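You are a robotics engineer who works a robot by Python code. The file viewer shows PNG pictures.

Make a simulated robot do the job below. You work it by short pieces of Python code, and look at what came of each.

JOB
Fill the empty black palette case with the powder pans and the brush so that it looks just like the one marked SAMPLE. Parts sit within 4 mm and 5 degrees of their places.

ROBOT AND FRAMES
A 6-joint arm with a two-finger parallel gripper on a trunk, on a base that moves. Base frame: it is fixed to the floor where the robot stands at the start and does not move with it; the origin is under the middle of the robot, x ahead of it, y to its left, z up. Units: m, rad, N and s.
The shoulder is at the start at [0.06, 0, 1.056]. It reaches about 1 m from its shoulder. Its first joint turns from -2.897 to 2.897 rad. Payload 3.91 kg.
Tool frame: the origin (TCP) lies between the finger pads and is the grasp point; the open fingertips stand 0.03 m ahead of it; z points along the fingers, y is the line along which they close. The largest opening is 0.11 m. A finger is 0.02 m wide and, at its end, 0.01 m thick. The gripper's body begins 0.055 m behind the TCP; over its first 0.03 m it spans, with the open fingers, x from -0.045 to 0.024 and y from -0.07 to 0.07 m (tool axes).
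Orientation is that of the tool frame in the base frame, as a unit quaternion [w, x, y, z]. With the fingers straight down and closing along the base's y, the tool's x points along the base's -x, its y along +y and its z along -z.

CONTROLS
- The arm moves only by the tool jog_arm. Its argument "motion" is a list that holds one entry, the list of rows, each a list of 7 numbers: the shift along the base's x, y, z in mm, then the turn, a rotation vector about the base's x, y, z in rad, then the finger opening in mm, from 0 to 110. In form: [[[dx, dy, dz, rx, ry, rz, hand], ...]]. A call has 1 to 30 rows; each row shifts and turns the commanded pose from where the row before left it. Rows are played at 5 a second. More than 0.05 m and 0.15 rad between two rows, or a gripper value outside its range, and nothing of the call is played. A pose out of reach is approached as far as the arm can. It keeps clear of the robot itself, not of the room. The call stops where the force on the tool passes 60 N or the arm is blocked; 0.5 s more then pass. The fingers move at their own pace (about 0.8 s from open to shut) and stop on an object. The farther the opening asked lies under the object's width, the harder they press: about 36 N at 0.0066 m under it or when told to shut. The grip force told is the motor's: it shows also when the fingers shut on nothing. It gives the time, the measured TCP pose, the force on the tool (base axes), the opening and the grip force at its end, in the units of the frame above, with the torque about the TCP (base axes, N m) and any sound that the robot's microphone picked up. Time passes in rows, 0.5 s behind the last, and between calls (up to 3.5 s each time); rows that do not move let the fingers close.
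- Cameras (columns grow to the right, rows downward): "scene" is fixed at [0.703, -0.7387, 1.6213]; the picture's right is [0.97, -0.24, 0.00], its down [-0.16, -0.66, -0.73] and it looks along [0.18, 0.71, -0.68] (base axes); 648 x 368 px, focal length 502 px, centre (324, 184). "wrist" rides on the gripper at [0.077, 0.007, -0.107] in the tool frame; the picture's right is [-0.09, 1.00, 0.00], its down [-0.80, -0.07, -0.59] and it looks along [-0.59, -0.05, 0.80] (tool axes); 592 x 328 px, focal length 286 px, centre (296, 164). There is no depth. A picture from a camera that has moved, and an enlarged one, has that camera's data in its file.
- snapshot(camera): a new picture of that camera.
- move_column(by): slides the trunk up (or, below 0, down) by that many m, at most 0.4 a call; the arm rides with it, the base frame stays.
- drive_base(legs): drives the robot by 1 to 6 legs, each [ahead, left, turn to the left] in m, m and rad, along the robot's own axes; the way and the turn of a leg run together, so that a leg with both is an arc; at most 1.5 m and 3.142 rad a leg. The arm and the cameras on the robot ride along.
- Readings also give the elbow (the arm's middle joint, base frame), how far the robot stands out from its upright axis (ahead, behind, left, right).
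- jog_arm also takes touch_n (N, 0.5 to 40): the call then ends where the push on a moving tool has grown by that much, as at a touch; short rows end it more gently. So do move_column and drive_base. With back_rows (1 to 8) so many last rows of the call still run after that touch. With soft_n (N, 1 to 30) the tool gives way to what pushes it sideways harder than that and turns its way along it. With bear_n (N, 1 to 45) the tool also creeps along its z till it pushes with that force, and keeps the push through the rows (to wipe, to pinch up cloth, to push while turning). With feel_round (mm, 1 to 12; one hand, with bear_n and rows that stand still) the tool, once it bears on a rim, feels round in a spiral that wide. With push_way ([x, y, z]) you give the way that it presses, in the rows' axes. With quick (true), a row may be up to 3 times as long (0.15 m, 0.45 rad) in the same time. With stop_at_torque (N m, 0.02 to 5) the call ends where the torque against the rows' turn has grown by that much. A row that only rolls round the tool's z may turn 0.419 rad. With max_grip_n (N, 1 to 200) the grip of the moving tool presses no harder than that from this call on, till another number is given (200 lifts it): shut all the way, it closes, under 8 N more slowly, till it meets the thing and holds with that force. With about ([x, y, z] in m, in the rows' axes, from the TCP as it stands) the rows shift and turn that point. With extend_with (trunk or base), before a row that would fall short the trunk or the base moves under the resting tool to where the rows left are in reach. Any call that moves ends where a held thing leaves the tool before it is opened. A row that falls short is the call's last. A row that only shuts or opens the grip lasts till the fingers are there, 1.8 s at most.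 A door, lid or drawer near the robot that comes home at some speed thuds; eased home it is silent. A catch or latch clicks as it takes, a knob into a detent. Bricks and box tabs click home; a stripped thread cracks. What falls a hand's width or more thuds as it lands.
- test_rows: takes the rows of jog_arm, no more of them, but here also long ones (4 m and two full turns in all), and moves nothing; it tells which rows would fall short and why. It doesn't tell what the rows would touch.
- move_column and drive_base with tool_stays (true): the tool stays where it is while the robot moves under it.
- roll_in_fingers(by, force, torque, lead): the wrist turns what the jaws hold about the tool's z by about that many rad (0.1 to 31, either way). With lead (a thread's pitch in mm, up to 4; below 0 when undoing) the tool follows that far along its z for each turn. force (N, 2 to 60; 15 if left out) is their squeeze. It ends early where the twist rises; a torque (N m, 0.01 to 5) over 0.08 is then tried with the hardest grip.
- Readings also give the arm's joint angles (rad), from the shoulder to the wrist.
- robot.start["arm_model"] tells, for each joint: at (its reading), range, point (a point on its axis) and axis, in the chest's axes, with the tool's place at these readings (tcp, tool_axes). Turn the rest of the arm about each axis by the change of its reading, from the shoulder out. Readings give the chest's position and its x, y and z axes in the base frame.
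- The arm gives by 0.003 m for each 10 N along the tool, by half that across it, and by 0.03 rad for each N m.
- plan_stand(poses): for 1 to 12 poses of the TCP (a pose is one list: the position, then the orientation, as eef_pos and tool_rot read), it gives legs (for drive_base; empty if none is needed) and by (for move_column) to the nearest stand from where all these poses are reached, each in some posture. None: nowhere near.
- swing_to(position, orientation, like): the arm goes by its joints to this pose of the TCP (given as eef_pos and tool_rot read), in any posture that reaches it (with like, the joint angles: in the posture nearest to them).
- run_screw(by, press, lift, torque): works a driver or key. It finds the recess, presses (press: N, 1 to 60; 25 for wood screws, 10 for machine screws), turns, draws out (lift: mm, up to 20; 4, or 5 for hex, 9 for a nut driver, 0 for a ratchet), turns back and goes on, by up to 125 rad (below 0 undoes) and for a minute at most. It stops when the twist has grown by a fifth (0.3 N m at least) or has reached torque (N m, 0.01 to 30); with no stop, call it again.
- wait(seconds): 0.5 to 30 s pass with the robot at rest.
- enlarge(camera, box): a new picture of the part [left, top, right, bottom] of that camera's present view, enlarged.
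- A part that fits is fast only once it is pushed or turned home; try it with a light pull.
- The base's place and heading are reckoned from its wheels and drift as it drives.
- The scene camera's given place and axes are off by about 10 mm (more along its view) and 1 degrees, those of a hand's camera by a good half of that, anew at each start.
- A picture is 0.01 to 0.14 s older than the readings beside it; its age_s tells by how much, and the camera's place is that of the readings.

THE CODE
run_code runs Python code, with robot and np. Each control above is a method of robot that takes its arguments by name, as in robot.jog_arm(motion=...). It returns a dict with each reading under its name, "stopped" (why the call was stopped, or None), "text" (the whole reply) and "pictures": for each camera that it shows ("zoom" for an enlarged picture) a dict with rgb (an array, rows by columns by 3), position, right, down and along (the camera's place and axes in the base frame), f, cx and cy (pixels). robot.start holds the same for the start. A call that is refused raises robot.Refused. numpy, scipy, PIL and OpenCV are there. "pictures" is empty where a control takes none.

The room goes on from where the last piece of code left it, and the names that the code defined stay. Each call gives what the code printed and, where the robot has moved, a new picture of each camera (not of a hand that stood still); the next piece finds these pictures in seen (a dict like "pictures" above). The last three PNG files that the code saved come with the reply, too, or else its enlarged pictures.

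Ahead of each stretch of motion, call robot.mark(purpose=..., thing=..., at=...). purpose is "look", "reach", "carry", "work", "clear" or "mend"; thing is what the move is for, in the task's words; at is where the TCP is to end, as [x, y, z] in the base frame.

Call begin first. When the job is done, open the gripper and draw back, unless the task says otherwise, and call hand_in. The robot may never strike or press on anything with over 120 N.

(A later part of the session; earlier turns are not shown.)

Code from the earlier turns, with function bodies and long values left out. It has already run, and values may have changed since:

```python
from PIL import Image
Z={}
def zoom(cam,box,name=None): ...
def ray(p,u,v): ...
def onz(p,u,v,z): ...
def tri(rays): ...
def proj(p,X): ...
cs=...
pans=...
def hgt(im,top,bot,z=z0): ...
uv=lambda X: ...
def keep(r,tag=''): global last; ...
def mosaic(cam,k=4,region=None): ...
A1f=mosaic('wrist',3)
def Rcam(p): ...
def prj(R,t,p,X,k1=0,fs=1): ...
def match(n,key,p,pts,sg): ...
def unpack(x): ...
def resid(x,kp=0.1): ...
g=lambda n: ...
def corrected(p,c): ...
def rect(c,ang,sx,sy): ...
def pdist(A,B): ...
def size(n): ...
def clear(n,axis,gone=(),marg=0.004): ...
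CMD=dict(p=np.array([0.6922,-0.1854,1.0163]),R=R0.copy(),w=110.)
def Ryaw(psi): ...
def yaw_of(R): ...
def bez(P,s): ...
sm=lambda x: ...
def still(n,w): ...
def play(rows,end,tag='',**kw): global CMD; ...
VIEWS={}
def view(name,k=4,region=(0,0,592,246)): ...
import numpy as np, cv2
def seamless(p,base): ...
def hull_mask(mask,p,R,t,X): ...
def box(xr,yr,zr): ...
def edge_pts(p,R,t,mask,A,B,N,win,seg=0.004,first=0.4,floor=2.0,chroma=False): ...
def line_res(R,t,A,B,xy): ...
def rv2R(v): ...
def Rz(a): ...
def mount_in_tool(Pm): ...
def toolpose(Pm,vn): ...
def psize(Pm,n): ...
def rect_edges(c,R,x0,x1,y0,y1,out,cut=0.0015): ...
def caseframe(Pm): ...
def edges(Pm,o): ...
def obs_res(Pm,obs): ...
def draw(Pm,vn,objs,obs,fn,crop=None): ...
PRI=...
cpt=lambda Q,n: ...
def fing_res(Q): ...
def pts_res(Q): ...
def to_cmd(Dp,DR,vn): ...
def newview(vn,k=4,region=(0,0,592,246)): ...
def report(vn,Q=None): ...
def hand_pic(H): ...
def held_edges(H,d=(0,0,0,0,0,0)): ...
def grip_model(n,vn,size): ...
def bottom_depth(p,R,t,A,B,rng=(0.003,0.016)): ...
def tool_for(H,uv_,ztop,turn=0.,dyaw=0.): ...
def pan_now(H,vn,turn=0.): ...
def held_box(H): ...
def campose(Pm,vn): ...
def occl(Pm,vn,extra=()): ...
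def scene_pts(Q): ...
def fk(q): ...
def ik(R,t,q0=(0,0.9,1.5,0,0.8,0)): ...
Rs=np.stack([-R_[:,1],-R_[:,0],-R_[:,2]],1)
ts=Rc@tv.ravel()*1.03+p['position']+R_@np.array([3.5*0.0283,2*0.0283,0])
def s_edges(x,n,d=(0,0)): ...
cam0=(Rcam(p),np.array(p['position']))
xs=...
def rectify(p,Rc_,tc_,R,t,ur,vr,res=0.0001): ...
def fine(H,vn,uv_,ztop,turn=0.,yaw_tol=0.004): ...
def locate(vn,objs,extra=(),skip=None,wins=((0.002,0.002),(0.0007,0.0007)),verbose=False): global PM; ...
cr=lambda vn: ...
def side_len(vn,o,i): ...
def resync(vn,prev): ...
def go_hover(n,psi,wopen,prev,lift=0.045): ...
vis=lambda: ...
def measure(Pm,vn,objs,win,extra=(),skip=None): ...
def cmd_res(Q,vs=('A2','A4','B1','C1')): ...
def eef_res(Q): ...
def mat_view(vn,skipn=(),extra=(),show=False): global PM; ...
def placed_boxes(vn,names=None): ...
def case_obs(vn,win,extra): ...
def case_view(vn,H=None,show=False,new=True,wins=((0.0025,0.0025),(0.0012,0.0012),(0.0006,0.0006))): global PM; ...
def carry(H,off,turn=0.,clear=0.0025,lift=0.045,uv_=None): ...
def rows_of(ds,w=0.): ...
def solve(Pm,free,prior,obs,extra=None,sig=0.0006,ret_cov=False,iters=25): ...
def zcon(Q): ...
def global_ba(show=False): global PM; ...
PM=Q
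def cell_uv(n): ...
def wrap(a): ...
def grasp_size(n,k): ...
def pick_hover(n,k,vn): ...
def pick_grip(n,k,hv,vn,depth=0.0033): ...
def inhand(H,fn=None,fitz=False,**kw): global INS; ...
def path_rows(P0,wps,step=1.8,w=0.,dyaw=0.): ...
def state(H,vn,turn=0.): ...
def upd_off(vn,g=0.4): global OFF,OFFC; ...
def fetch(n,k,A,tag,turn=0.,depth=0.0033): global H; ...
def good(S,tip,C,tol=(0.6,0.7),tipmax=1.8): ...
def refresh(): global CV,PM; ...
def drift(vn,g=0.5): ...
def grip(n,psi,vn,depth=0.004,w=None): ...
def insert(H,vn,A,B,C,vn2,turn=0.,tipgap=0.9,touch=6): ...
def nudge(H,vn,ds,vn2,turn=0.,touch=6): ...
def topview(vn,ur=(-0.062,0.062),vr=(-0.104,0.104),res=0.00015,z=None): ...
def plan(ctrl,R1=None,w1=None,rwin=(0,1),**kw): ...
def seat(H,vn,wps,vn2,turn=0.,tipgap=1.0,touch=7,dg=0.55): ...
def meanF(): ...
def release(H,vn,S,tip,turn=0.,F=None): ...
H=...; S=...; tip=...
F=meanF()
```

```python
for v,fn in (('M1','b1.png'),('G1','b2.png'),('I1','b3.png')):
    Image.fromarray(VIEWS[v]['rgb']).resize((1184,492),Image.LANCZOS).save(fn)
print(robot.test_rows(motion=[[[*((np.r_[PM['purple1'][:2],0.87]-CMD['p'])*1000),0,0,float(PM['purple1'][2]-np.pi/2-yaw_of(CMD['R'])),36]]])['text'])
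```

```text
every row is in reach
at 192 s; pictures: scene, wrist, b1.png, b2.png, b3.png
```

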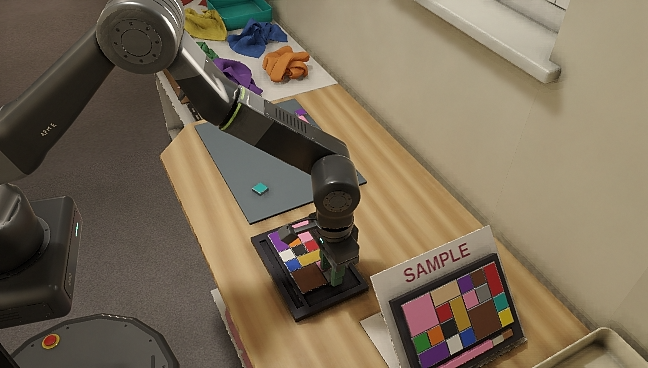

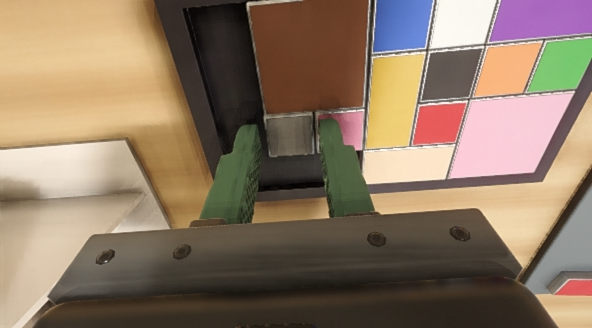

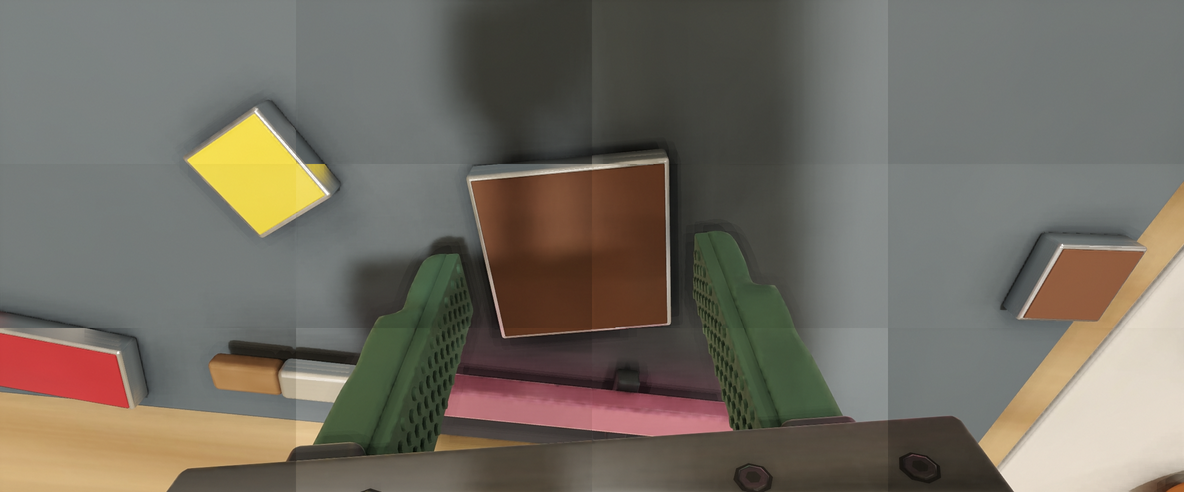

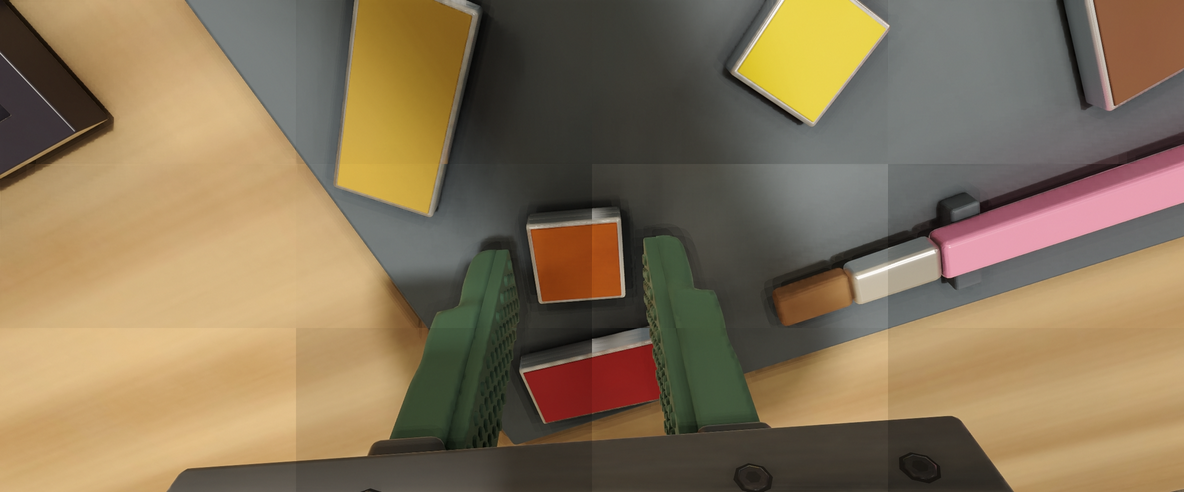

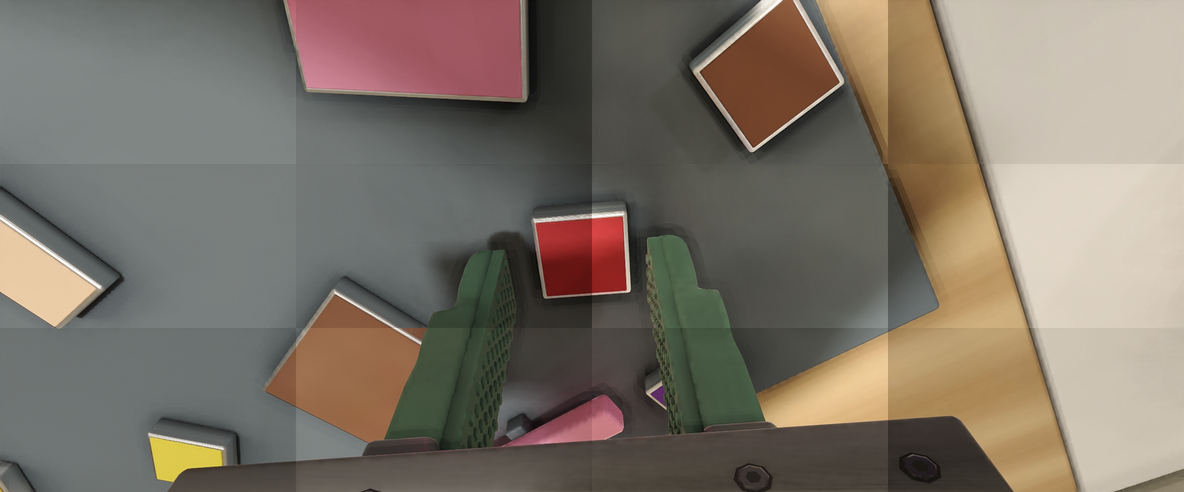

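```python
def vray(vn,u,v):
    R,t=campose(PM,vn);p=VIEWS[vn];d=R@np.array([(u-p['cx'])/p['f'],(v-p['cy'])/p['f'],1]);return t,d/np.linalg.norm(d)
def vonz(vn,u,v,z):
    o,d=vray(vn,u,v);return o+d*(z-o[2])/d[2]
PM=solve(PM,['scene'],PRI,[],lambda Q:np.concatenate([(prj(*campose(Q,'c1'),Z[v[0]],cpt(Q,n))-v[1:])/1.5 for n,v in cs.items()]+[(prj(*campose(Q,'c1'),Z[im],np.r_[Q[n][:2],Q['z'][0]])-np.mean(qs,0))/1.5 for n,(im,qs) in pans.items() if n not in('purple1','white')]))
# ferrule top centre, bristle top centre, handle end
print(tri([vray('G1',2*896,2*279),vray('m4',363,34)]))
print(tri([vray('G1',2*815,2*303),vray('M1',2*246,2*377),vray('m4',390,69)]))
print(tri([vray('I1',2*614,2*420),vray('m3',335,128)]))
print(PM['purple1'],PM['z'])
for z in (0.822,0.826,0.83):print(z,vonz('m3',335,128,z),vonz('I1',2*614,2*420,z))
```

```text
(array([0.9674, 0.2158, 0.8268]), [np.float64(0.00019323177462078235), np.float64(0.000193231774621021)])
(array([0.9733, 0.1939, 0.824 ]), [np.float64(0.00035174745172623684), np.float64(0.0007211425511989227), np.float64(0.00037190981059131685)])
(array([0.9346, 0.3553, 0.8259]), [np.float64(0.00029871230979718527), np.float64(0.00029871230979712027)])
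[0.9414 0.3853 0.3978] [0.8177 0.8151 0.8185]
0.822 [0.936 0.361 0.822] [0.9379 0.3541 0.822 ]
0.826 [0.9348 0.3555 0.826 ] [0.9341 0.3553 0.826 ]
0.83 [0.9336 0.3499 0.83  ] [0.9302 0.3566 0.83  ]
at 192 s; pictures: none, as the robot has not moved
```

```python
STEEP=True
_plan2=plan
def plan(ctrl,R1=None,w1=None,**kw):
    if STEEP and len(ctrl)==3: ctrl=[ctrl[0],ctrl[0],ctrl[1],ctrl[1],ctrl[2]]
    return _plan2(ctrl,R1,w1,**kw)
ok=fetch('purple1',-1,(42.5,-28.0),'P')
```

```text
hover purple1 t 198.9 pos [0.9421 0.3841 0.8548] q [-0.001  0.553  0.833 -0.001] F [0.7, 0.4, -0.1] w 0.0369 g 0.0 stop None
   cmd [0.9401 0.3867 0.8558] read-cmd mm [ 2.  -2.6 -1. ] rot [-0.0006  0.0028  0.0013] rows 24
P1 tool [0.9418 0.3843 0.855 ] yaw -1.1718 tilt [-0.0017 -0.0005] true-cmd [ 1.65 -2.36 -0.78] [-0.0005  0.0017  0.0017] true-eef [-0.3  0.2  0.2] v [ 0.6 -0.7  0.3 -0.8 -0.9 -0.1]
  pan in tool frame mm [ 1.3  0.2 37.3] yaw off 0.001 {0: (-0.01, 7), 1: (-0.01, 7), 2: (0.05, 5), 3: (0.05, 6)}
grip purple1 t 201.0 pos [0.9411 0.3851 0.8448] q [ 0.     0.553  0.833 -0.001] F [0.3, -0.6, 0.7] w 0.027 g 7.6 stop None
   cmd [0.94   0.3874 0.8448] read-cmd mm [ 1.1 -2.3 -0. ] rot [-0.0017  0.0011  0.0013] rows 5
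P2 tool [0.9426 0.3857 0.8445] yaw -1.1754 tilt [ 0.0027 -0.0022] true-cmd [ 2.63 -1.71 -0.29] [-0.0022 -0.0027 -0.0019] true-eef [ 1.5  0.6 -0.3] v [-0.9 -0.7 -0.1 -0.9  0.5 -0.9]
  in hand purple1 t mm [ 0.58  0.12 26.84] rot [ 0.0016  0.0031 -0.0004] moved [-0.17 -0.04 -0.    0.    0.    0.44] {0: (-0.0, 10), 1: (-0.0, 10), 2: (-0.06, 10), 3: (-0.07, 10)}
  grip depth mm 3.16 x from hover 0.41
  in hand purple1 t mm [ 0.44  0.09 27.07] rot [ 0.0016  0.0031 -0.0002] moved [ 0.14 -0.02 -0.23  0.   -0.   -0.21] {0: (0.02, 10), 1: (0.01, 10), 2: (-0.04, 10), 3: (-0.05, 10)}
carry purple1 t 206.3 pos [ 0.9017 -0.1377  0.8566] q [-0.003 -0.115  0.993 -0.002] F [0.1, -0.1, 0.1] w 0.027 g 8.0 stop None
   cmd [ 0.9002 -0.1356  0.8576] read-cmd mm [ 1.5 -2.1 -1. ] rot [-0.0047  0.0055 -0.0037] rows 23
  in hand purple1 t mm [ 0.37  0.1  27.07] rot [ 0.0016  0.0031 -0.0002] moved [ 0.07  0.01 -0.    0.    0.   -0.08] {0: (-0.03, 10), 1: (-0.02, 10), 2: (-0.05, 10), 3: (-0.05, 10)}
('P3', '@pink1') {0: (-0.05, 6), 1: (-0.44, 6), 2: (-0.02, 6), 3: (-0.44, 6)}
('P3', '@gray') {0: (0.06, 7), 1: (0.04, 7), 2: (-0.02, 6), 3: (-0.48, 6)}
P3 tool [ 0.9017 -0.137   0.8573] yaw 0.2304 tilt [-0.004  -0.0038] true-cmd [ 1.47 -1.42 -0.39] [-0.0038  0.004  -0.0039] true-eef [0.  0.7 0.7] v [ 0.4 -0.3  0.4 -1.   1.8 -0.6]
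  pan u,v [ 42.21 -27.84] foot over tops 2.9 tips over tops 8.76 rot [-0.0044  0.0078 -0.0045] meanF [0.07, 0.0, -0.18] T [0.0, 0.03, 0.0]
   {'white': (-42.1, 29.1, 8.1), 'blue': (-42.5, 1.3, 0.8), 'purple2': (-42.6, 70.3, 0.6), 'green': (-15.1, 84.4, 0.6), 'orange': (-15.1, 56.8, 0.3), 'black': (-15.0, 29.3, -2.9), 'red1': (13.1, 28.9, -7.7), 'pink4': (27.0, 70.7, -0.7), 'gold': (-0.8, 1.5, -10.6), 'beige': (41.2, 15.2, -9.4), 'brown4': (-28.5, -40.7, 0.9), 'pink1': (13.2, -26.8, -0.3), 'gray': (13.2, -55.9, -13.6)}
at 206 s; pictures: scene, wrist, h.png, d.png
```

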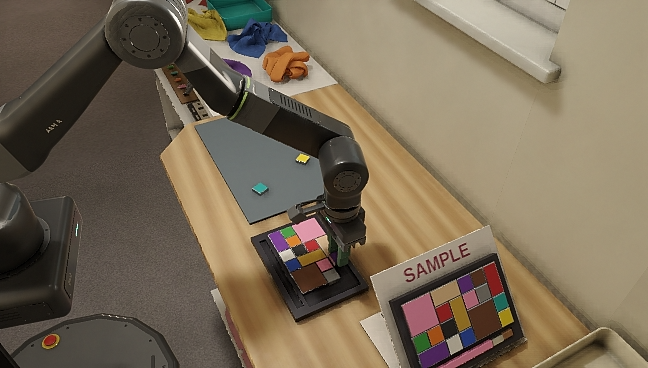

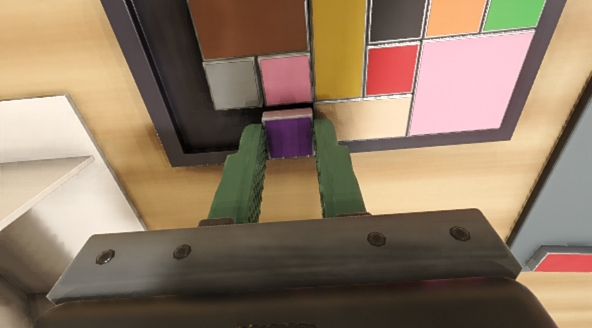

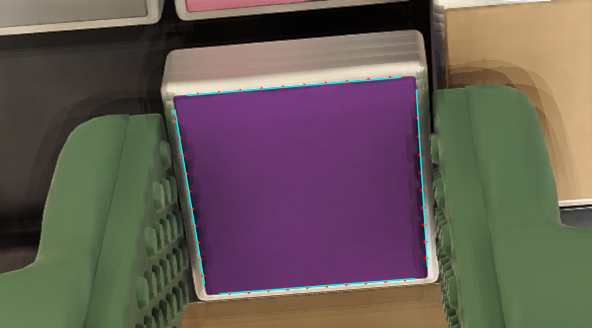

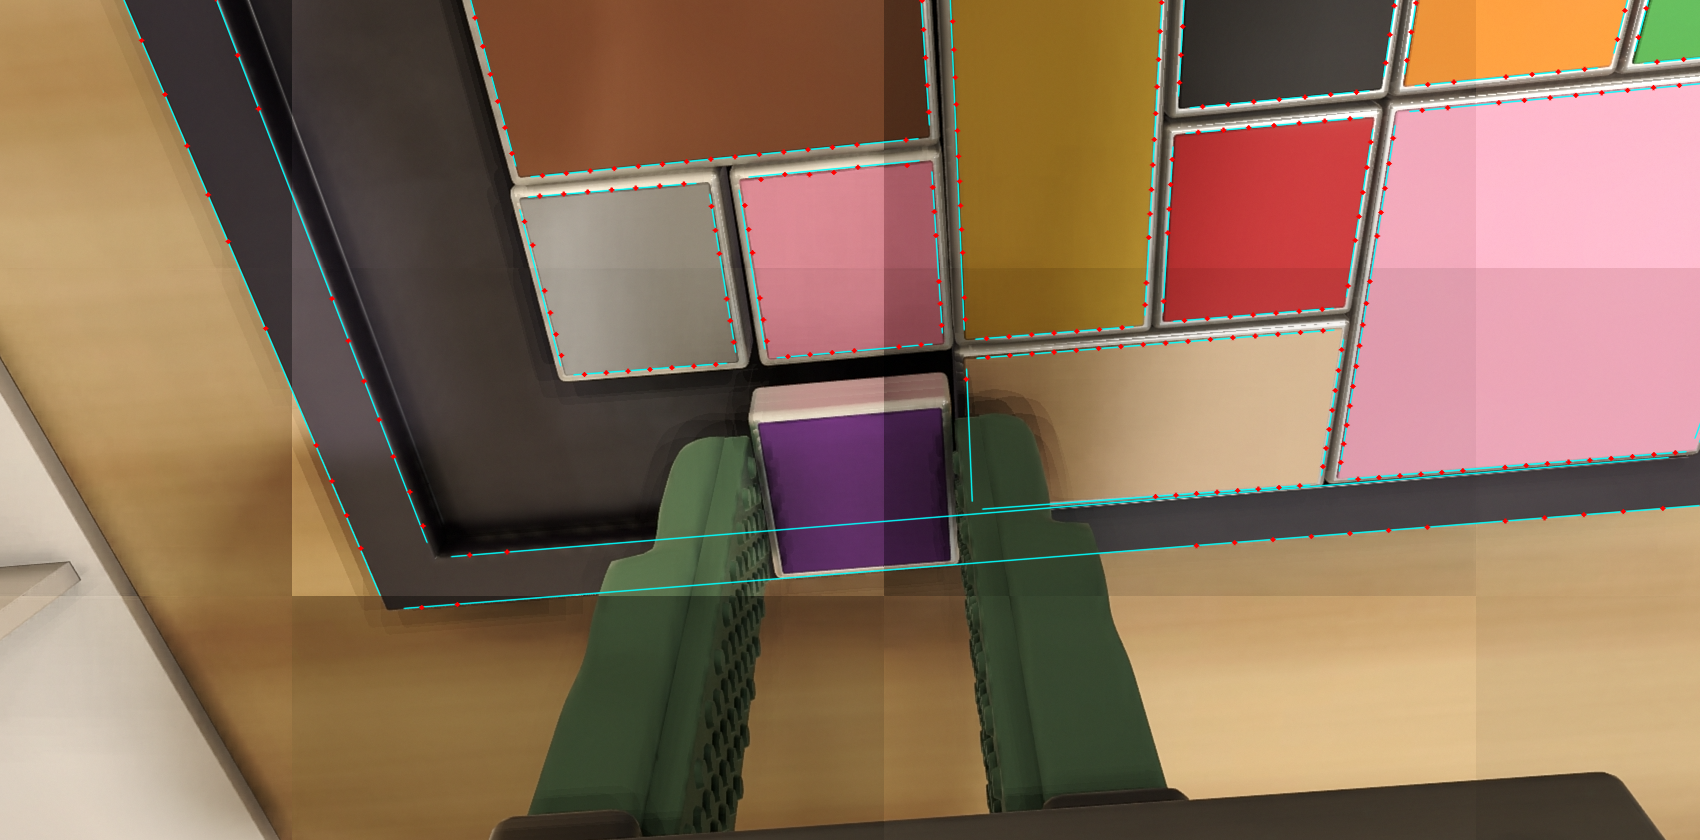

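```python
H,S,tip=seat(H,'P3',[(42.4,-27.9,0.9),(42.4,-27.9,-0.5,1),(42.3,-27.9,-1.5,1),(41.4,-27.6,-1.6,1),(40.7,-27.4,-1.7,1),(40.7,-27.4,-2.4,1),(40.7,-27.4,-3.9,1),(40.7,-27.4,None,1)],'P4',dg=0.4)
F=meanF();print(F)
if good(S,tip,(41.2,-27.4),(0.9,1.1),2.0):
    F[0]=F[0] if F[0]>2.5 else 0
    ob=release(H,'P5',S,tip,F=F)
```

```text
pan u,v [ 42.21 -27.84] foot over tops 2.9 tips over tops 8.76 rot [-0.0044  0.0078 -0.0045] meanF [0.07, 0.0, -0.18] T [0.0, 0.03, 0.0]
insert purple1 t 208.7 pos [ 0.9015 -0.1376  0.8486] q [-0.003 -0.115  0.993 -0.002] F [-0.7, 0.8, -0.2] w 0.027 g 7.6 stop None
   cmd [ 0.8986 -0.1355  0.8499] read-cmd mm [ 2.9 -2.1 -1.3] rot [-0.0047  0.0055 -0.0037] rows 11
  in hand purple1 t mm [ 0.36  0.1  27.07] rot [ 0.0016  0.0031 -0.0001] moved [ 0.01 -0.   -0.    0.    0.   -0.05] {0: (-0.03, 10), 1: (-0.02, 10), 2: (-0.06, 10), 3: (-0.05, 10)}
('P4', '@pink1') {1: (-0.01, 6), 2: (-0.02, 5), 3: (-0.43, 4)}
P4 tool [ 0.901  -0.1374  0.8493] yaw 0.2305 tilt [-0.0042 -0.0037] true-cmd [ 2.43 -1.95 -0.52] [-0.0037  0.0042 -0.0038] true-eef [-0.5  0.2  0.7] v [ 1.4  0.  -0.6 -1.2  0.1 -1.1]
  pan u,v [ 41.48 -28.05] foot over tops -5.03 tips over tops 0.84 rot [-0.0042  0.008  -0.0045] meanF [-0.23, -0.3, 0.05] T [0.02, -0.01, -0.02]
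   {'white': (-42.1, 29.1, 8.1), 'blue': (-42.5, 1.3, 0.8), 'purple2': (-42.6, 70.3, 0.6), 'green': (-15.1, 84.4, 0.8), 'orange': (-15.1, 56.8, 0.6), 'black': (-15.0, 29.3, -2.5), 'red1': (13.1, 28.9, -7.6), 'pink4': (26.9, 70.6, -0.7), 'gold': (-0.9, 1.6, -15.0), 'beige': (41.2, 15.2, -9.4), 'brown4': (-28.5, -40.8, 1.2), 'pink1': (13.6, -26.8, -1.5), 'gray': (13.1, -55.6, -7.2)}
[-0.2935 -0.2382  0.05  ]
release purple1 t 209.7 pos [ 0.9014 -0.138   0.8488] q [-0.002 -0.116  0.993  0.003] F [0.1, 0.4, 0.7] w 0.032 g 0.0 stop None
   cmd [ 0.8986 -0.1355  0.8499] read-cmd mm [ 2.8 -2.5 -1.1] rot [ 0.0055  0.0047 -0.0017] rows 3
P5 tool [ 0.9008 -0.1377  0.8496] yaw 0.2295 tilt [-0.0024  0.0044] true-cmd [ 2.2  -2.24 -0.21] [ 0.0044  0.0024 -0.0048] true-eef [-0.6  0.3  0.8] v [-0.1 -0.3  0.1 -1.4 -0.6 -0.5]
('P5', '@pink1') {0: (-0.11, 6), 1: (-0.38, 6), 2: (-0.02, 6), 3: (-0.42, 6)}
P5 tool [ 0.901  -0.1377  0.8496] yaw 0.2302 tilt [-0.0031  0.0048] true-cmd [ 2.34 -2.24 -0.28] [ 0.0048  0.0031 -0.004 ] true-eef [-0.4  0.3  0.8] v [ 0.2 -0.4  0.  -1.   0.2  0.3]
  placed purple1 [ 41.66 -28.53  -4.71] nominal [ 42. -28.] {0: (0.02, 6), 1: (0.01, 6), 2: (-0.01, 7), 3: (-0.01, 7)}
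   {'white': (-42.1, 29.1, 8.1), 'blue': (-42.5, 1.3, 0.8), 'purple2': (-42.6, 70.3, 0.6), 'green': (-15.1, 84.4, 0.5), 'orange': (-15.0, 56.9, 0.2), 'black': (-15.0, 29.3, -2.8), 'red1': (13.1, 28.9, -7.8), 'pink4': (27.0, 70.7, -1.0), 'gold': (-0.9, 1.6, -15.9), 'beige': (41.2, 15.2, -9.8), 'brown4': (-28.5, -40.7, 1.2), 'pink1': (13.2, -26.8, -0.9), 'gray': (13.2, -55.7, -7.4), 'purple1': (41.7, -28.5, -4.7)}
at 210 s; pictures: scene, wrist, wz1.png, top.png
```

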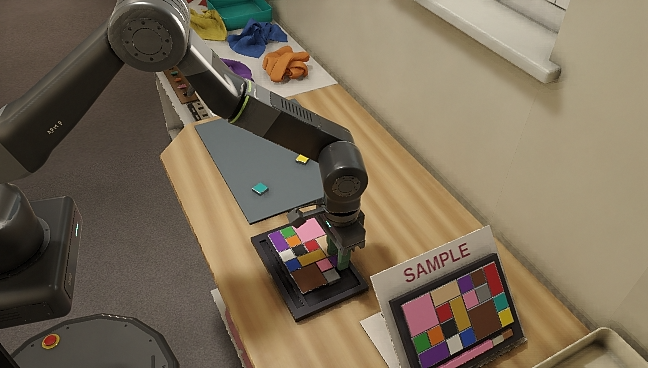

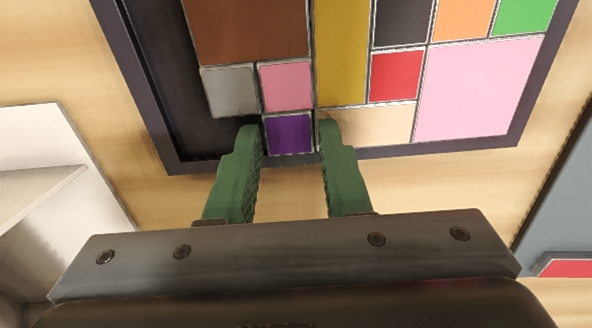

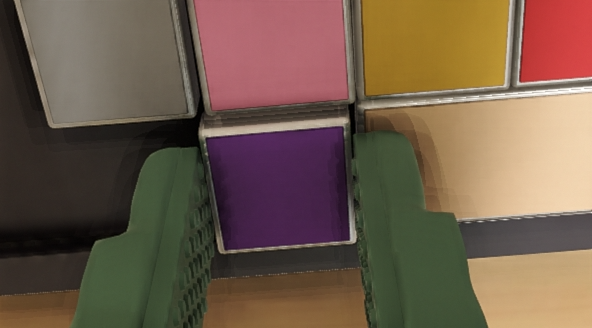

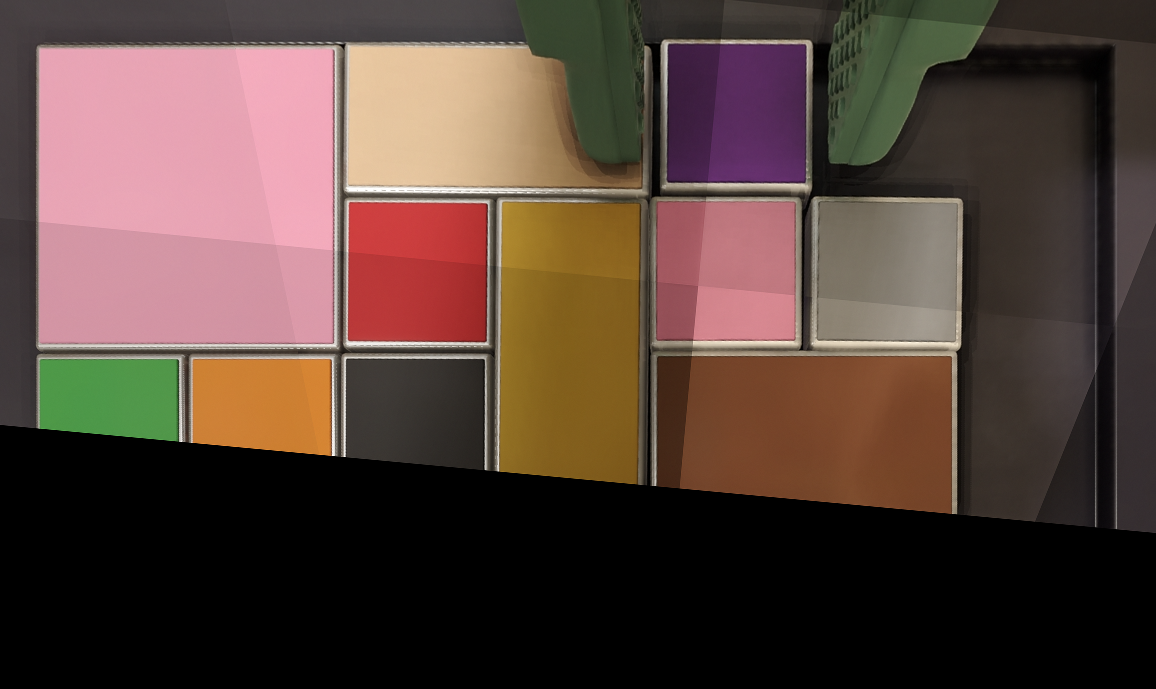

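```python
Rs_=rv2R(xs[3:6])@Rs;ts_=ts+xs[:3];R0c,t0c=cam0;Rn,tn=campose(PM,'c1')
tS=tn+Rn@R0c.T@(ts_-t0c)*(0.02795/0.02833);RS=Rn@R0c.T@Rs_
c,R=caseframe(PM);nrm=RS[:,2]
VIEWS['sample']=dict(Z['sample'],scene=True,R0=Rcam(Z['sample']))
for back in (0.015,0.018,0.021):
    for px in [(114,140),(410,13)]:
        o,d=vray('sample',*px);X=o+d*((tS-nrm*back-o)@nrm)/(d@nrm);print(back,px,'u,v,z over tops',(np.r_[(R.T@(X-c))[:2],X[2]-PM['z'][2]]*1000).round(1))
# gripper body corners from the start picture (tool frame), using the wrist camera
Rm,tm=mount_in_tool(PM)
for q in [(1569,804),(140,889),(1435,624),(275,702)]:
    p=A1f;d=Rm@np.array([(q[0]-p['cx'])/p['f'],(q[1]-p['cy'])/p['f'],1])
    print(q,[(tm+d*(x-tm[0])/d[0]).round(4) for x in (0.02,0.024)])
zoom('scene',[290,170,420,290],'sz')
```

```text
0.015 (114, 140) u,v,z over tops [  11.7 -179.8  145.7]
0.015 (410, 13) u,v,z over tops [ 260.1 -180.4  144.2]
0.018 (114, 140) u,v,z over tops [  12.9 -178.2  143.1]
0.018 (410, 13) u,v,z over tops [ 262.3 -178.8  141.5]
0.021 (114, 140) u,v,z over tops [  14.1 -176.6  140.4]
0.021 (410, 13) u,v,z over tops [ 264.6 -177.2  138.9]
(1569, 804) [array([ 0.02  ,  0.0575, -0.0728]), array([ 0.024 ,  0.0544, -0.0753])]
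(140, 889) [array([ 0.02  , -0.0581, -0.0729]), array([ 0.024 , -0.0538, -0.0754])]
(1435, 624) [array([ 0.02  ,  0.0574, -0.0531]), array([ 0.024 ,  0.0544, -0.0569])]
(275, 702) [array([ 0.02  , -0.0581, -0.0531]), array([ 0.024 , -0.0538, -0.0568])]
at 210 s; pictures: sz.png
```

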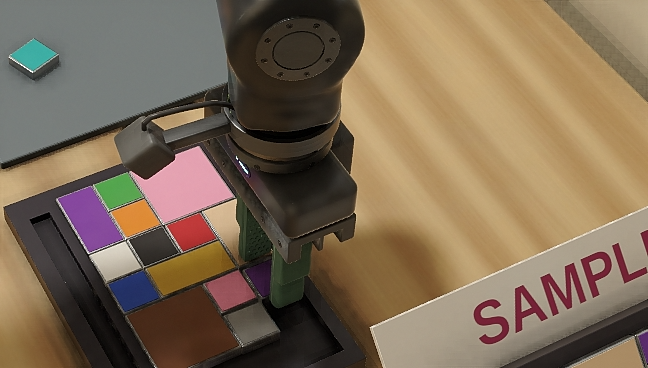

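```python
STEEP=False
ok=fetch('brown1',0,(42.3,-57.4),'Q')
```

```text
hover brown1 t 215.0 pos [0.8433 0.4306 0.8547] q [-0.001 -0.168  0.986 -0.001] F [-0.2, -0.2, -0.2] w 0.0359 g 0.1 stop None
   cmd [0.8433 0.431  0.856 ] read-cmd mm [-0.  -0.4 -1.3] rot [-0.0023  0.0016 -0.0019] rows 23
Q1 tool [0.8445 0.4299 0.8558] yaw 0.3343 tilt [-0.0031 -0.0021] true-cmd [ 1.16 -1.07 -0.21] [-0.0021  0.0031 -0.0051] true-eef [ 1.2 -0.7  1.1] v [-0.4 -0.1 -0.  -0.4  0.4  0. ]
  pan in tool frame mm [-0.7 -0.9 38.1] yaw off 0.0061 {0: (0.01, 6), 1: (0.0, 6), 2: (-0.03, 7), 3: (-0.04, 7)}
grip brown1 t 217.0 pos [0.8461 0.4299 0.8445] q [-0.003 -0.168  0.986  0.   ] F [0.5, -0.1, 0.6] w 0.0269 g 9.5 stop None
   cmd [0.8438 0.4307 0.8446] read-cmd mm [ 2.3 -0.8 -0.1] rot [-0.001   0.0059 -0.0019] rows 5
Q2 tool [0.8459 0.43   0.8446] yaw 0.3354 tilt [-0.0031  0.0017] true-cmd [ 2.1  -0.75 -0.02] [ 0.0017  0.0031 -0.004 ] true-eef [-0.2  0.1  0.1] v [-0.  -0.3 -0.5 -0.5  0.4 -0.3]
  in hand brown1 t mm [ 0.38  0.06 26.94] rot [ 0.0026 -0.0024  0.0013] moved [ 0.35 -0.1   0.   -0.   -0.   -1.27] {0: (0.05, 10), 1: (0.03, 10), 2: (0.02, 10), 3: (0.02, 10)}
  grip depth mm 3.06 x from hover 0.73
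  in hand brown1 t mm [ 0.46  0.06 26.78] rot [ 0.0026 -0.0024  0.0016] moved [-0.09  0.    0.17  0.   -0.   -0.28] {0: (0.03, 10), 1: (0.02, 10), 2: (0.0, 10), 3: (0.0, 10)}
carry brown1 t 222.7 pos [ 0.9085 -0.1675  0.8562] q [-0.001 -0.121  0.993  0.002] F [0.1, -0.3, -0.5] w 0.0268 g 9.1 stop None
   cmd [ 0.907  -0.1645  0.8573] read-cmd mm [ 1.5 -3.  -1.1] rot [0.0037 0.0025 0.0064] rows 24
  in hand brown1 t mm [ 0.43  0.08 26.78] rot [ 0.0026 -0.0024  0.0014] moved [ 0.03  0.02 -0.   -0.   -0.    0.16] {0: (0.01, 10), 1: (0.01, 10), 2: (-0.01, 10), 3: (-0.02, 10)}
Q3 tool [ 0.909  -0.1669  0.8559] yaw 0.2391 tilt [-0.0025  0.0033] true-cmd [ 1.99 -2.44 -1.4 ] [0.0033 0.0025 0.003 ] true-eef [ 0.5  0.6 -0.3] v [ 0.3 -0.2  0.3  0.2 -0.4 -0.4]
  pan u,v [ 42.33 -58.44] foot over tops 1.81 tips over tops 7.39 rot [ 0.0012 -0.0007  0.0026] meanF [0.15, 0.17, -0.25] T [0.01, 0.0, 0.0]
   {'white': (-42.1, 29.1, 8.1), 'blue': (-42.5, 1.3, 0.8), 'purple2': (-42.6, 70.3, 0.6), 'green': (-15.1, 84.3, -0.8), 'orange': (-15.1, 56.9, -0.6), 'black': (-15.1, 29.3, -3.5), 'red1': (13.0, 28.8, -8.3), 'pink4': (26.9, 70.6, -1.9), 'gold': (-0.9, 1.5, -9.5), 'beige': (41.0, 15.0, -11.2), 'brown4': (-28.7, -40.8, 0.4), 'pink1': (13.2, -26.5, 6.2), 'gray': (13.0, -55.6, -9.3), 'purple1': (41.5, -28.6, -5.4)}
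at 223 s; pictures: scene, wrist, h.png, d.png
```

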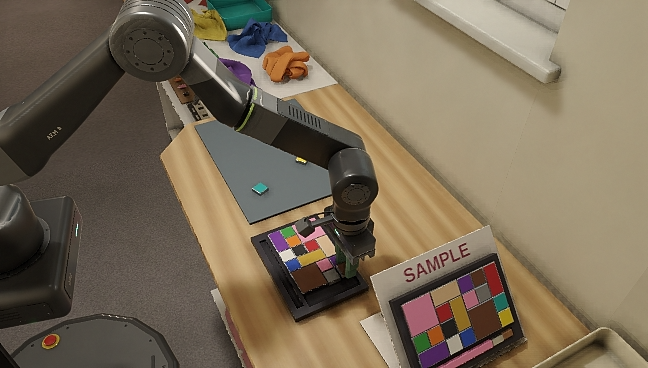

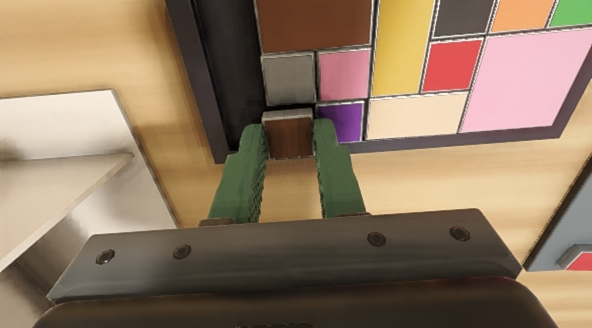

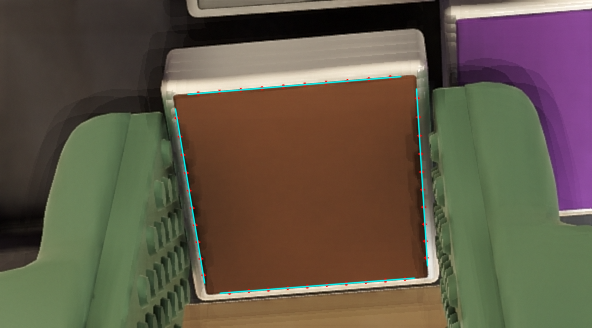

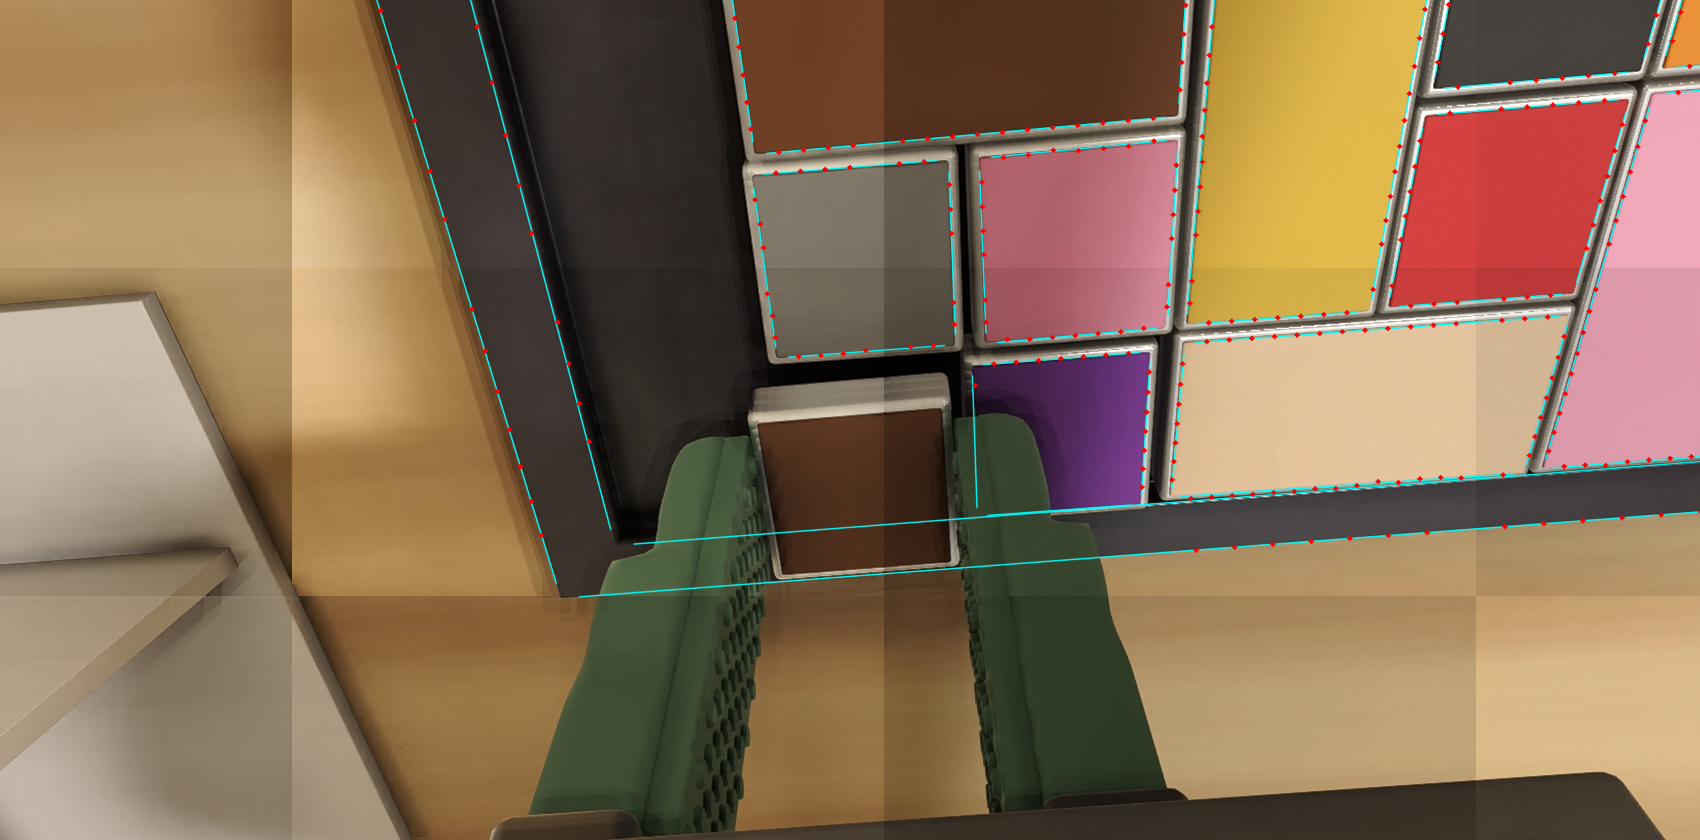

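```python
H,S,tip=seat(H,'Q3',[(42.3,-57.9,0.5,1),(42.2,-57.6,-0.6,1),(42.1,-57.3,-1.5,1),(41.5,-56.2,-1.6,1),(40.8,-55.3,-1.7,1),(40.6,-55.1,-2.4,1),(40.6,-55.1,-3.9,1),(40.6,-55.1,None,1)],'Q4',dg=0.4)
F=meanF();print(F)
if good(S,tip,(41.1,-55.2),(0.9,1.1),2.0):
    F[0]=F[0] if F[0]>2.5 else 0
    ob=release(H,'Q5',S,tip,F=F)
```

```text
pan u,v [ 42.33 -58.44] foot over tops 1.81 tips over tops 7.39 rot [ 0.0012 -0.0007  0.0026] meanF [0.15, 0.17, -0.25] T [0.01, 0.0, 0.0]
insert brown1 t 224.8 pos [ 0.9065 -0.1636  0.8504] q [-0.001 -0.12   0.993  0.002] F [0.1, 0.2, -0.6] w 0.0268 g 9.2 stop None
   cmd [ 0.9046 -0.1619  0.8505] read-cmd mm [ 1.9 -1.7 -0.1] rot [0.0037 0.0025 0.0045] rows 10
  in hand brown1 t mm [ 0.44  0.09 26.78] rot [ 0.0026 -0.0024  0.0014] moved [-0.    0.01 -0.    0.   -0.   -0.03] {0: (0.01, 10), 1: (0.01, 10), 2: (-0.01, 10), 3: (-0.02, 10)}
Q4 tool [ 0.9062 -0.1636  0.8498] yaw 0.2393 tilt [-0.0033  0.0032] true-cmd [ 1.63 -1.63 -0.76] [0.0032 0.0033 0.0033] true-eef [-0.3  0.  -0.6] v [ 0.7 -1.5 -0.3 -0.1  0.4 -2.2]
  pan u,v [ 40.41 -54.55] foot over tops -4.29 tips over tops 1.29 rot [0.0012 0.0001 0.0029] meanF [0.63, 0.01, 0.04] T [-0.02, -0.03, -0.02]
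   {'white': (-42.1, 29.1, 8.1), 'blue': (-42.5, 1.3, 0.8), 'purple2': (-42.6, 70.3, 0.6), 'green': (-15.1, 84.3, -0.2), 'orange': (-15.1, 56.9, 0.3), 'black': (-15.0, 29.3, -3.2), 'red1': (13.1, 28.9, -8.0), 'pink4': (26.9, 70.6, -1.0), 'gold': (-0.8, 1.5, -9.4), 'beige': (41.1, 15.1, -4.7), 'brown4': (-28.5, -40.8, 0.8), 'pink1': (13.3, -26.5, -1.6), 'gray': (12.9, -55.5, 3.8), 'purple1': (41.5, -28.5, -2.9)}
[ 0.615 -0.137  0.04 ]
release brown1 t 226.0 pos [ 0.9066 -0.1621  0.8497] q [-0.001 -0.118  0.993  0.002] F [-0.4, 0.4, 0.4] w 0.0318 g 0.1 stop None
   cmd [ 0.9046 -0.1619  0.8505] read-cmd mm [ 2.  -0.2 -0.8] rot [0.0037 0.0025 0.0005] rows 3
Q5 tool [ 0.9055 -0.1628  0.8501] yaw 0.2339 tilt [-0.0012  0.0034] true-cmd [ 0.96 -0.87 -0.41] [ 0.0034  0.0013 -0.0022] true-eef [-1.1 -0.7  0.4] v [ 0.2 -0.2 -0.4 -1.8 -0.3 -1.5]
Q5 tool [ 0.9058 -0.1628  0.8499] yaw 0.2347 tilt [-0.0033  0.0045] true-cmd [ 1.22 -0.9  -0.64] [ 0.0045  0.0033 -0.0014] true-eef [-0.8 -0.7  0.2] v [ 0.7 -0.4 -0.5 -0.7  1.8 -0.6]
  placed brown1 [ 41.05 -54.98   4.96] nominal [ 42. -56.] {0: (0.01, 6), 1: (0.01, 6), 2: (-0.01, 7), 3: (-0.02, 7)}
   {'white': (-42.1, 29.1, 8.1), 'blue': (-42.5, 1.3, 0.8), 'purple2': (-42.6, 70.3, 0.6), 'green': (-15.1, 84.3, -0.4), 'orange': (-15.1, 56.8, 0.3), 'black': (-15.0, 29.3, -2.9), 'red1': (13.0, 28.8, -8.0), 'pink4': (26.9, 70.6, -0.9), 'gold': (-0.9, 1.4, -9.4), 'beige': (41.1, 15.1, -3.6), 'brown4': (-28.6, -40.8, 0.5), 'pink1': (13.2, -26.6, -5.9), 'gray': (12.9, -55.6, 1.1), 'purple1': (41.5, -28.3, 1.1), 'brown1': (41.1, -55.0, 5.0)}
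at 226 s; pictures: scene, wrist, wz1.png, top.png
```

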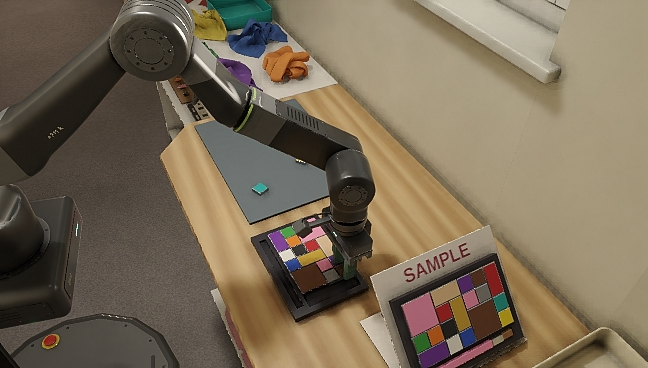

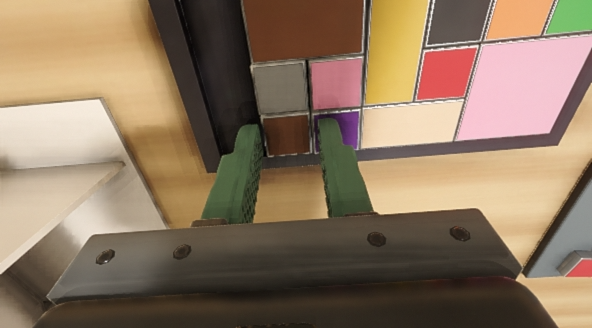

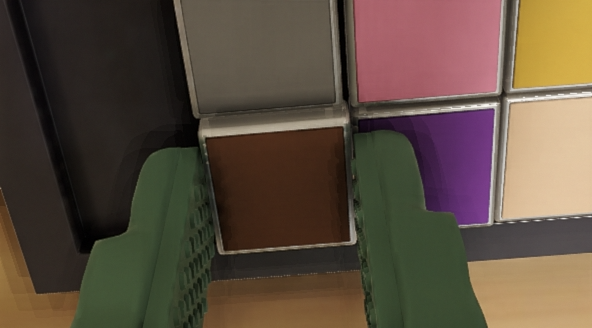

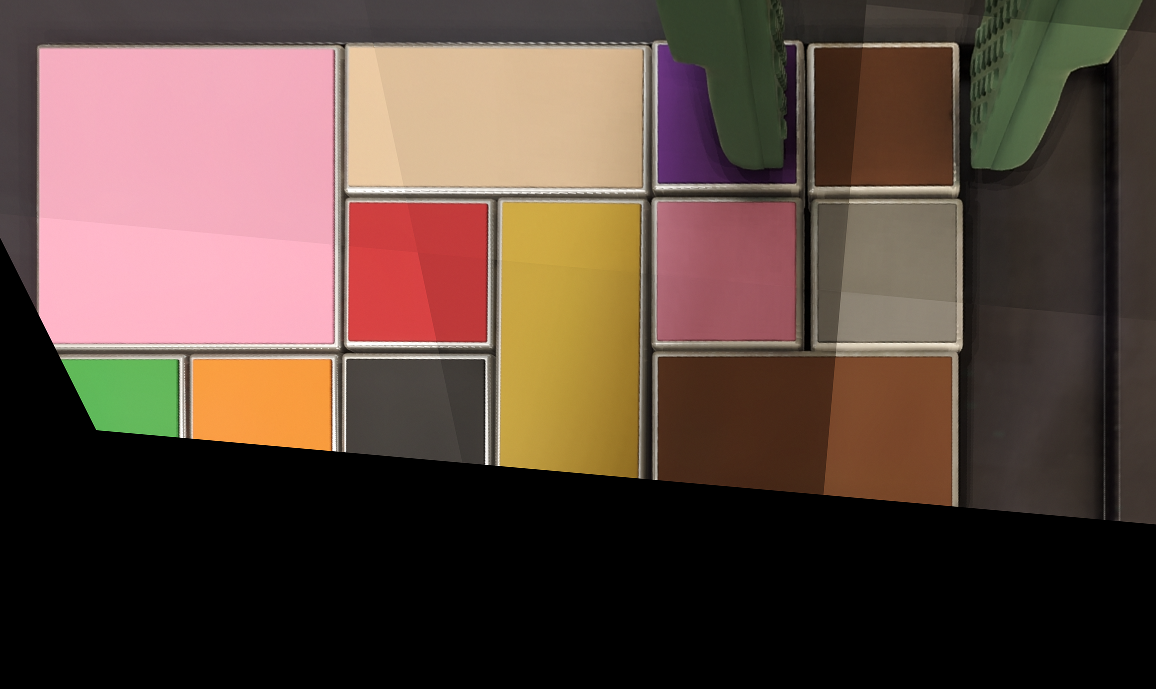

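```python
PM['@purple1']=np.array([0.0413,-0.0268,0.]);PRI['@purple1']=(PM['@purple1'].copy(),np.array([.0007,.0007,.015]))
ok=fetch('yellow',1,(-40.8,-83.6),'R')
```

```text
hover yellow t 229.9 pos [0.9017 0.1907 0.8558] q [-0.002 -0.424  0.906  0.   ] F [-0.2, 0.4, 0.3] w 0.0358 g 0.1 stop None
   cmd [0.9015 0.1922 0.8562] read-cmd mm [ 0.2 -1.5 -0.4] rot [-0.0017  0.0036 -0.0052] rows 16
R1 tool [0.9024 0.1904 0.8558] yaw 0.8758 tilt [-0.0056 -0.0011] true-cmd [ 0.91 -1.8  -0.46] [-0.0011  0.0056 -0.0048] true-eef [ 0.7 -0.3 -0. ] v [-0.2  0.8  0.4  0.7  1.2  0.6]
  pan in tool frame mm [-0.8 -0.8 38.1] yaw off 0.0086 {0: (-0.01, 7), 1: (-0.02, 7), 2: (-0.0, 6), 3: (-0.0, 6)}
grip yellow t 232.1 pos [0.9033 0.1901 0.846 ] q [ 0.001 -0.433  0.902 -0.001] F [0.3, 0.0, -0.2] w 0.0268 g 9.0 stop None
   cmd [0.902  0.1922 0.8449] read-cmd mm [ 1.3 -2.1  1.1] rot [-0.0009 -0.0027  0.0059] rows 5
R2 tool [0.9033 0.1908 0.8448] yaw 0.8931 tilt [ 0.003  -0.0017] true-cmd [ 1.32 -1.35 -0.07] [-0.0017 -0.003   0.0039] true-eef [-0.   0.7 -1.2] v [-0.2 -0.   0.7 -0.4  1.1  0.5]
  in hand yellow t mm [ 0.25  0.07 27.14] rot [-0.0034  0.0006 -0.0013] moved [-0.02 -0.09  0.   -0.   -0.    1.26] {0: (0.03, 10), 1: (0.02, 10), 2: (-0.02, 10), 3: (-0.01, 10)}
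  grip depth mm 2.86 x from hover 0.23
  in hand yellow t mm [ 0.27  0.07 27.11] rot [-0.0034  0.0006 -0.0014] moved [-0.02  0.    0.03 -0.   -0.    0.15] {0: (0.03, 10), 1: (0.02, 10), 2: (-0.02, 10), 3: (-0.01, 10)}
carry yellow t 236.4 pos [ 0.8346 -0.21    0.8563] q [-0.001 -0.116  0.993  0.001] F [0.8, -0.8, 1.1] w 0.0268 g 8.9 stop None
   cmd [ 0.8323 -0.2091  0.8578] read-cmd mm [ 2.3 -0.9 -1.5] rot [ 0.0018  0.0022 -0.0005] rows 18
  in hand yellow t mm [ 0.27  0.09 27.11] rot [-0.0034  0.0006 -0.0014] moved [ 0.    0.02  0.   -0.   -0.    0.02] {0: (0.03, 10), 1: (0.01, 10), 2: (-0.01, 10), 3: (-0.01, 10)}
('R3', 'case') {1: (-0.01, 3), 3: (0.25, 7), 4: (-0.07, 4), 5: (-0.29, 26), 6: (-0.03, 9), 7: (0.03, 5), 8: (-0.18, 21), 9: (-0.47, 24)}
R3 tool [ 0.8348 -0.2107  0.8573] yaw 0.2322 tilt [-0.0028  0.0014] true-cmd [ 2.52 -1.59 -0.55] [ 0.0014  0.0028 -0.0009] true-eef [ 0.2 -0.7  1. ] v [ 0.1 -0.9  0.5  0.1  0.8  0.1]
  pan u,v [-39.85 -83.78] foot over tops 2.86 tips over tops 8.77 rot [ 0.0055  0.003  -0.0014] meanF [-0.02, -0.12, -0.18] T [0.02, -0.02, -0.01]
   {'white': (-42.5, 29.1, 1.8), 'blue': (-42.6, 1.4, 2.0), 'purple2': (-42.7, 70.7, 1.3), 'green': (-15.2, 84.8, 3.5), 'orange': (-14.9, 57.1, 2.2), 'black': (-15.1, 29.3, -2.5), 'red1': (13.0, 28.8, -7.0), 'pink4': (26.9, 70.7, 0.8), 'gold': (-0.7, 1.6, -14.4), 'beige': (41.2, 15.1, -3.5), 'brown4': (-28.6, -40.8, -0.4), 'pink1': (13.6, -26.3, 2.9), 'gray': (12.9, -55.6, 1.1), 'purple1': (41.5, -26.8, -0.8), 'brown1': (41.1, -55.0, 5.0)}
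at 236 s; pictures: scene, wrist, h.png, d.png
```

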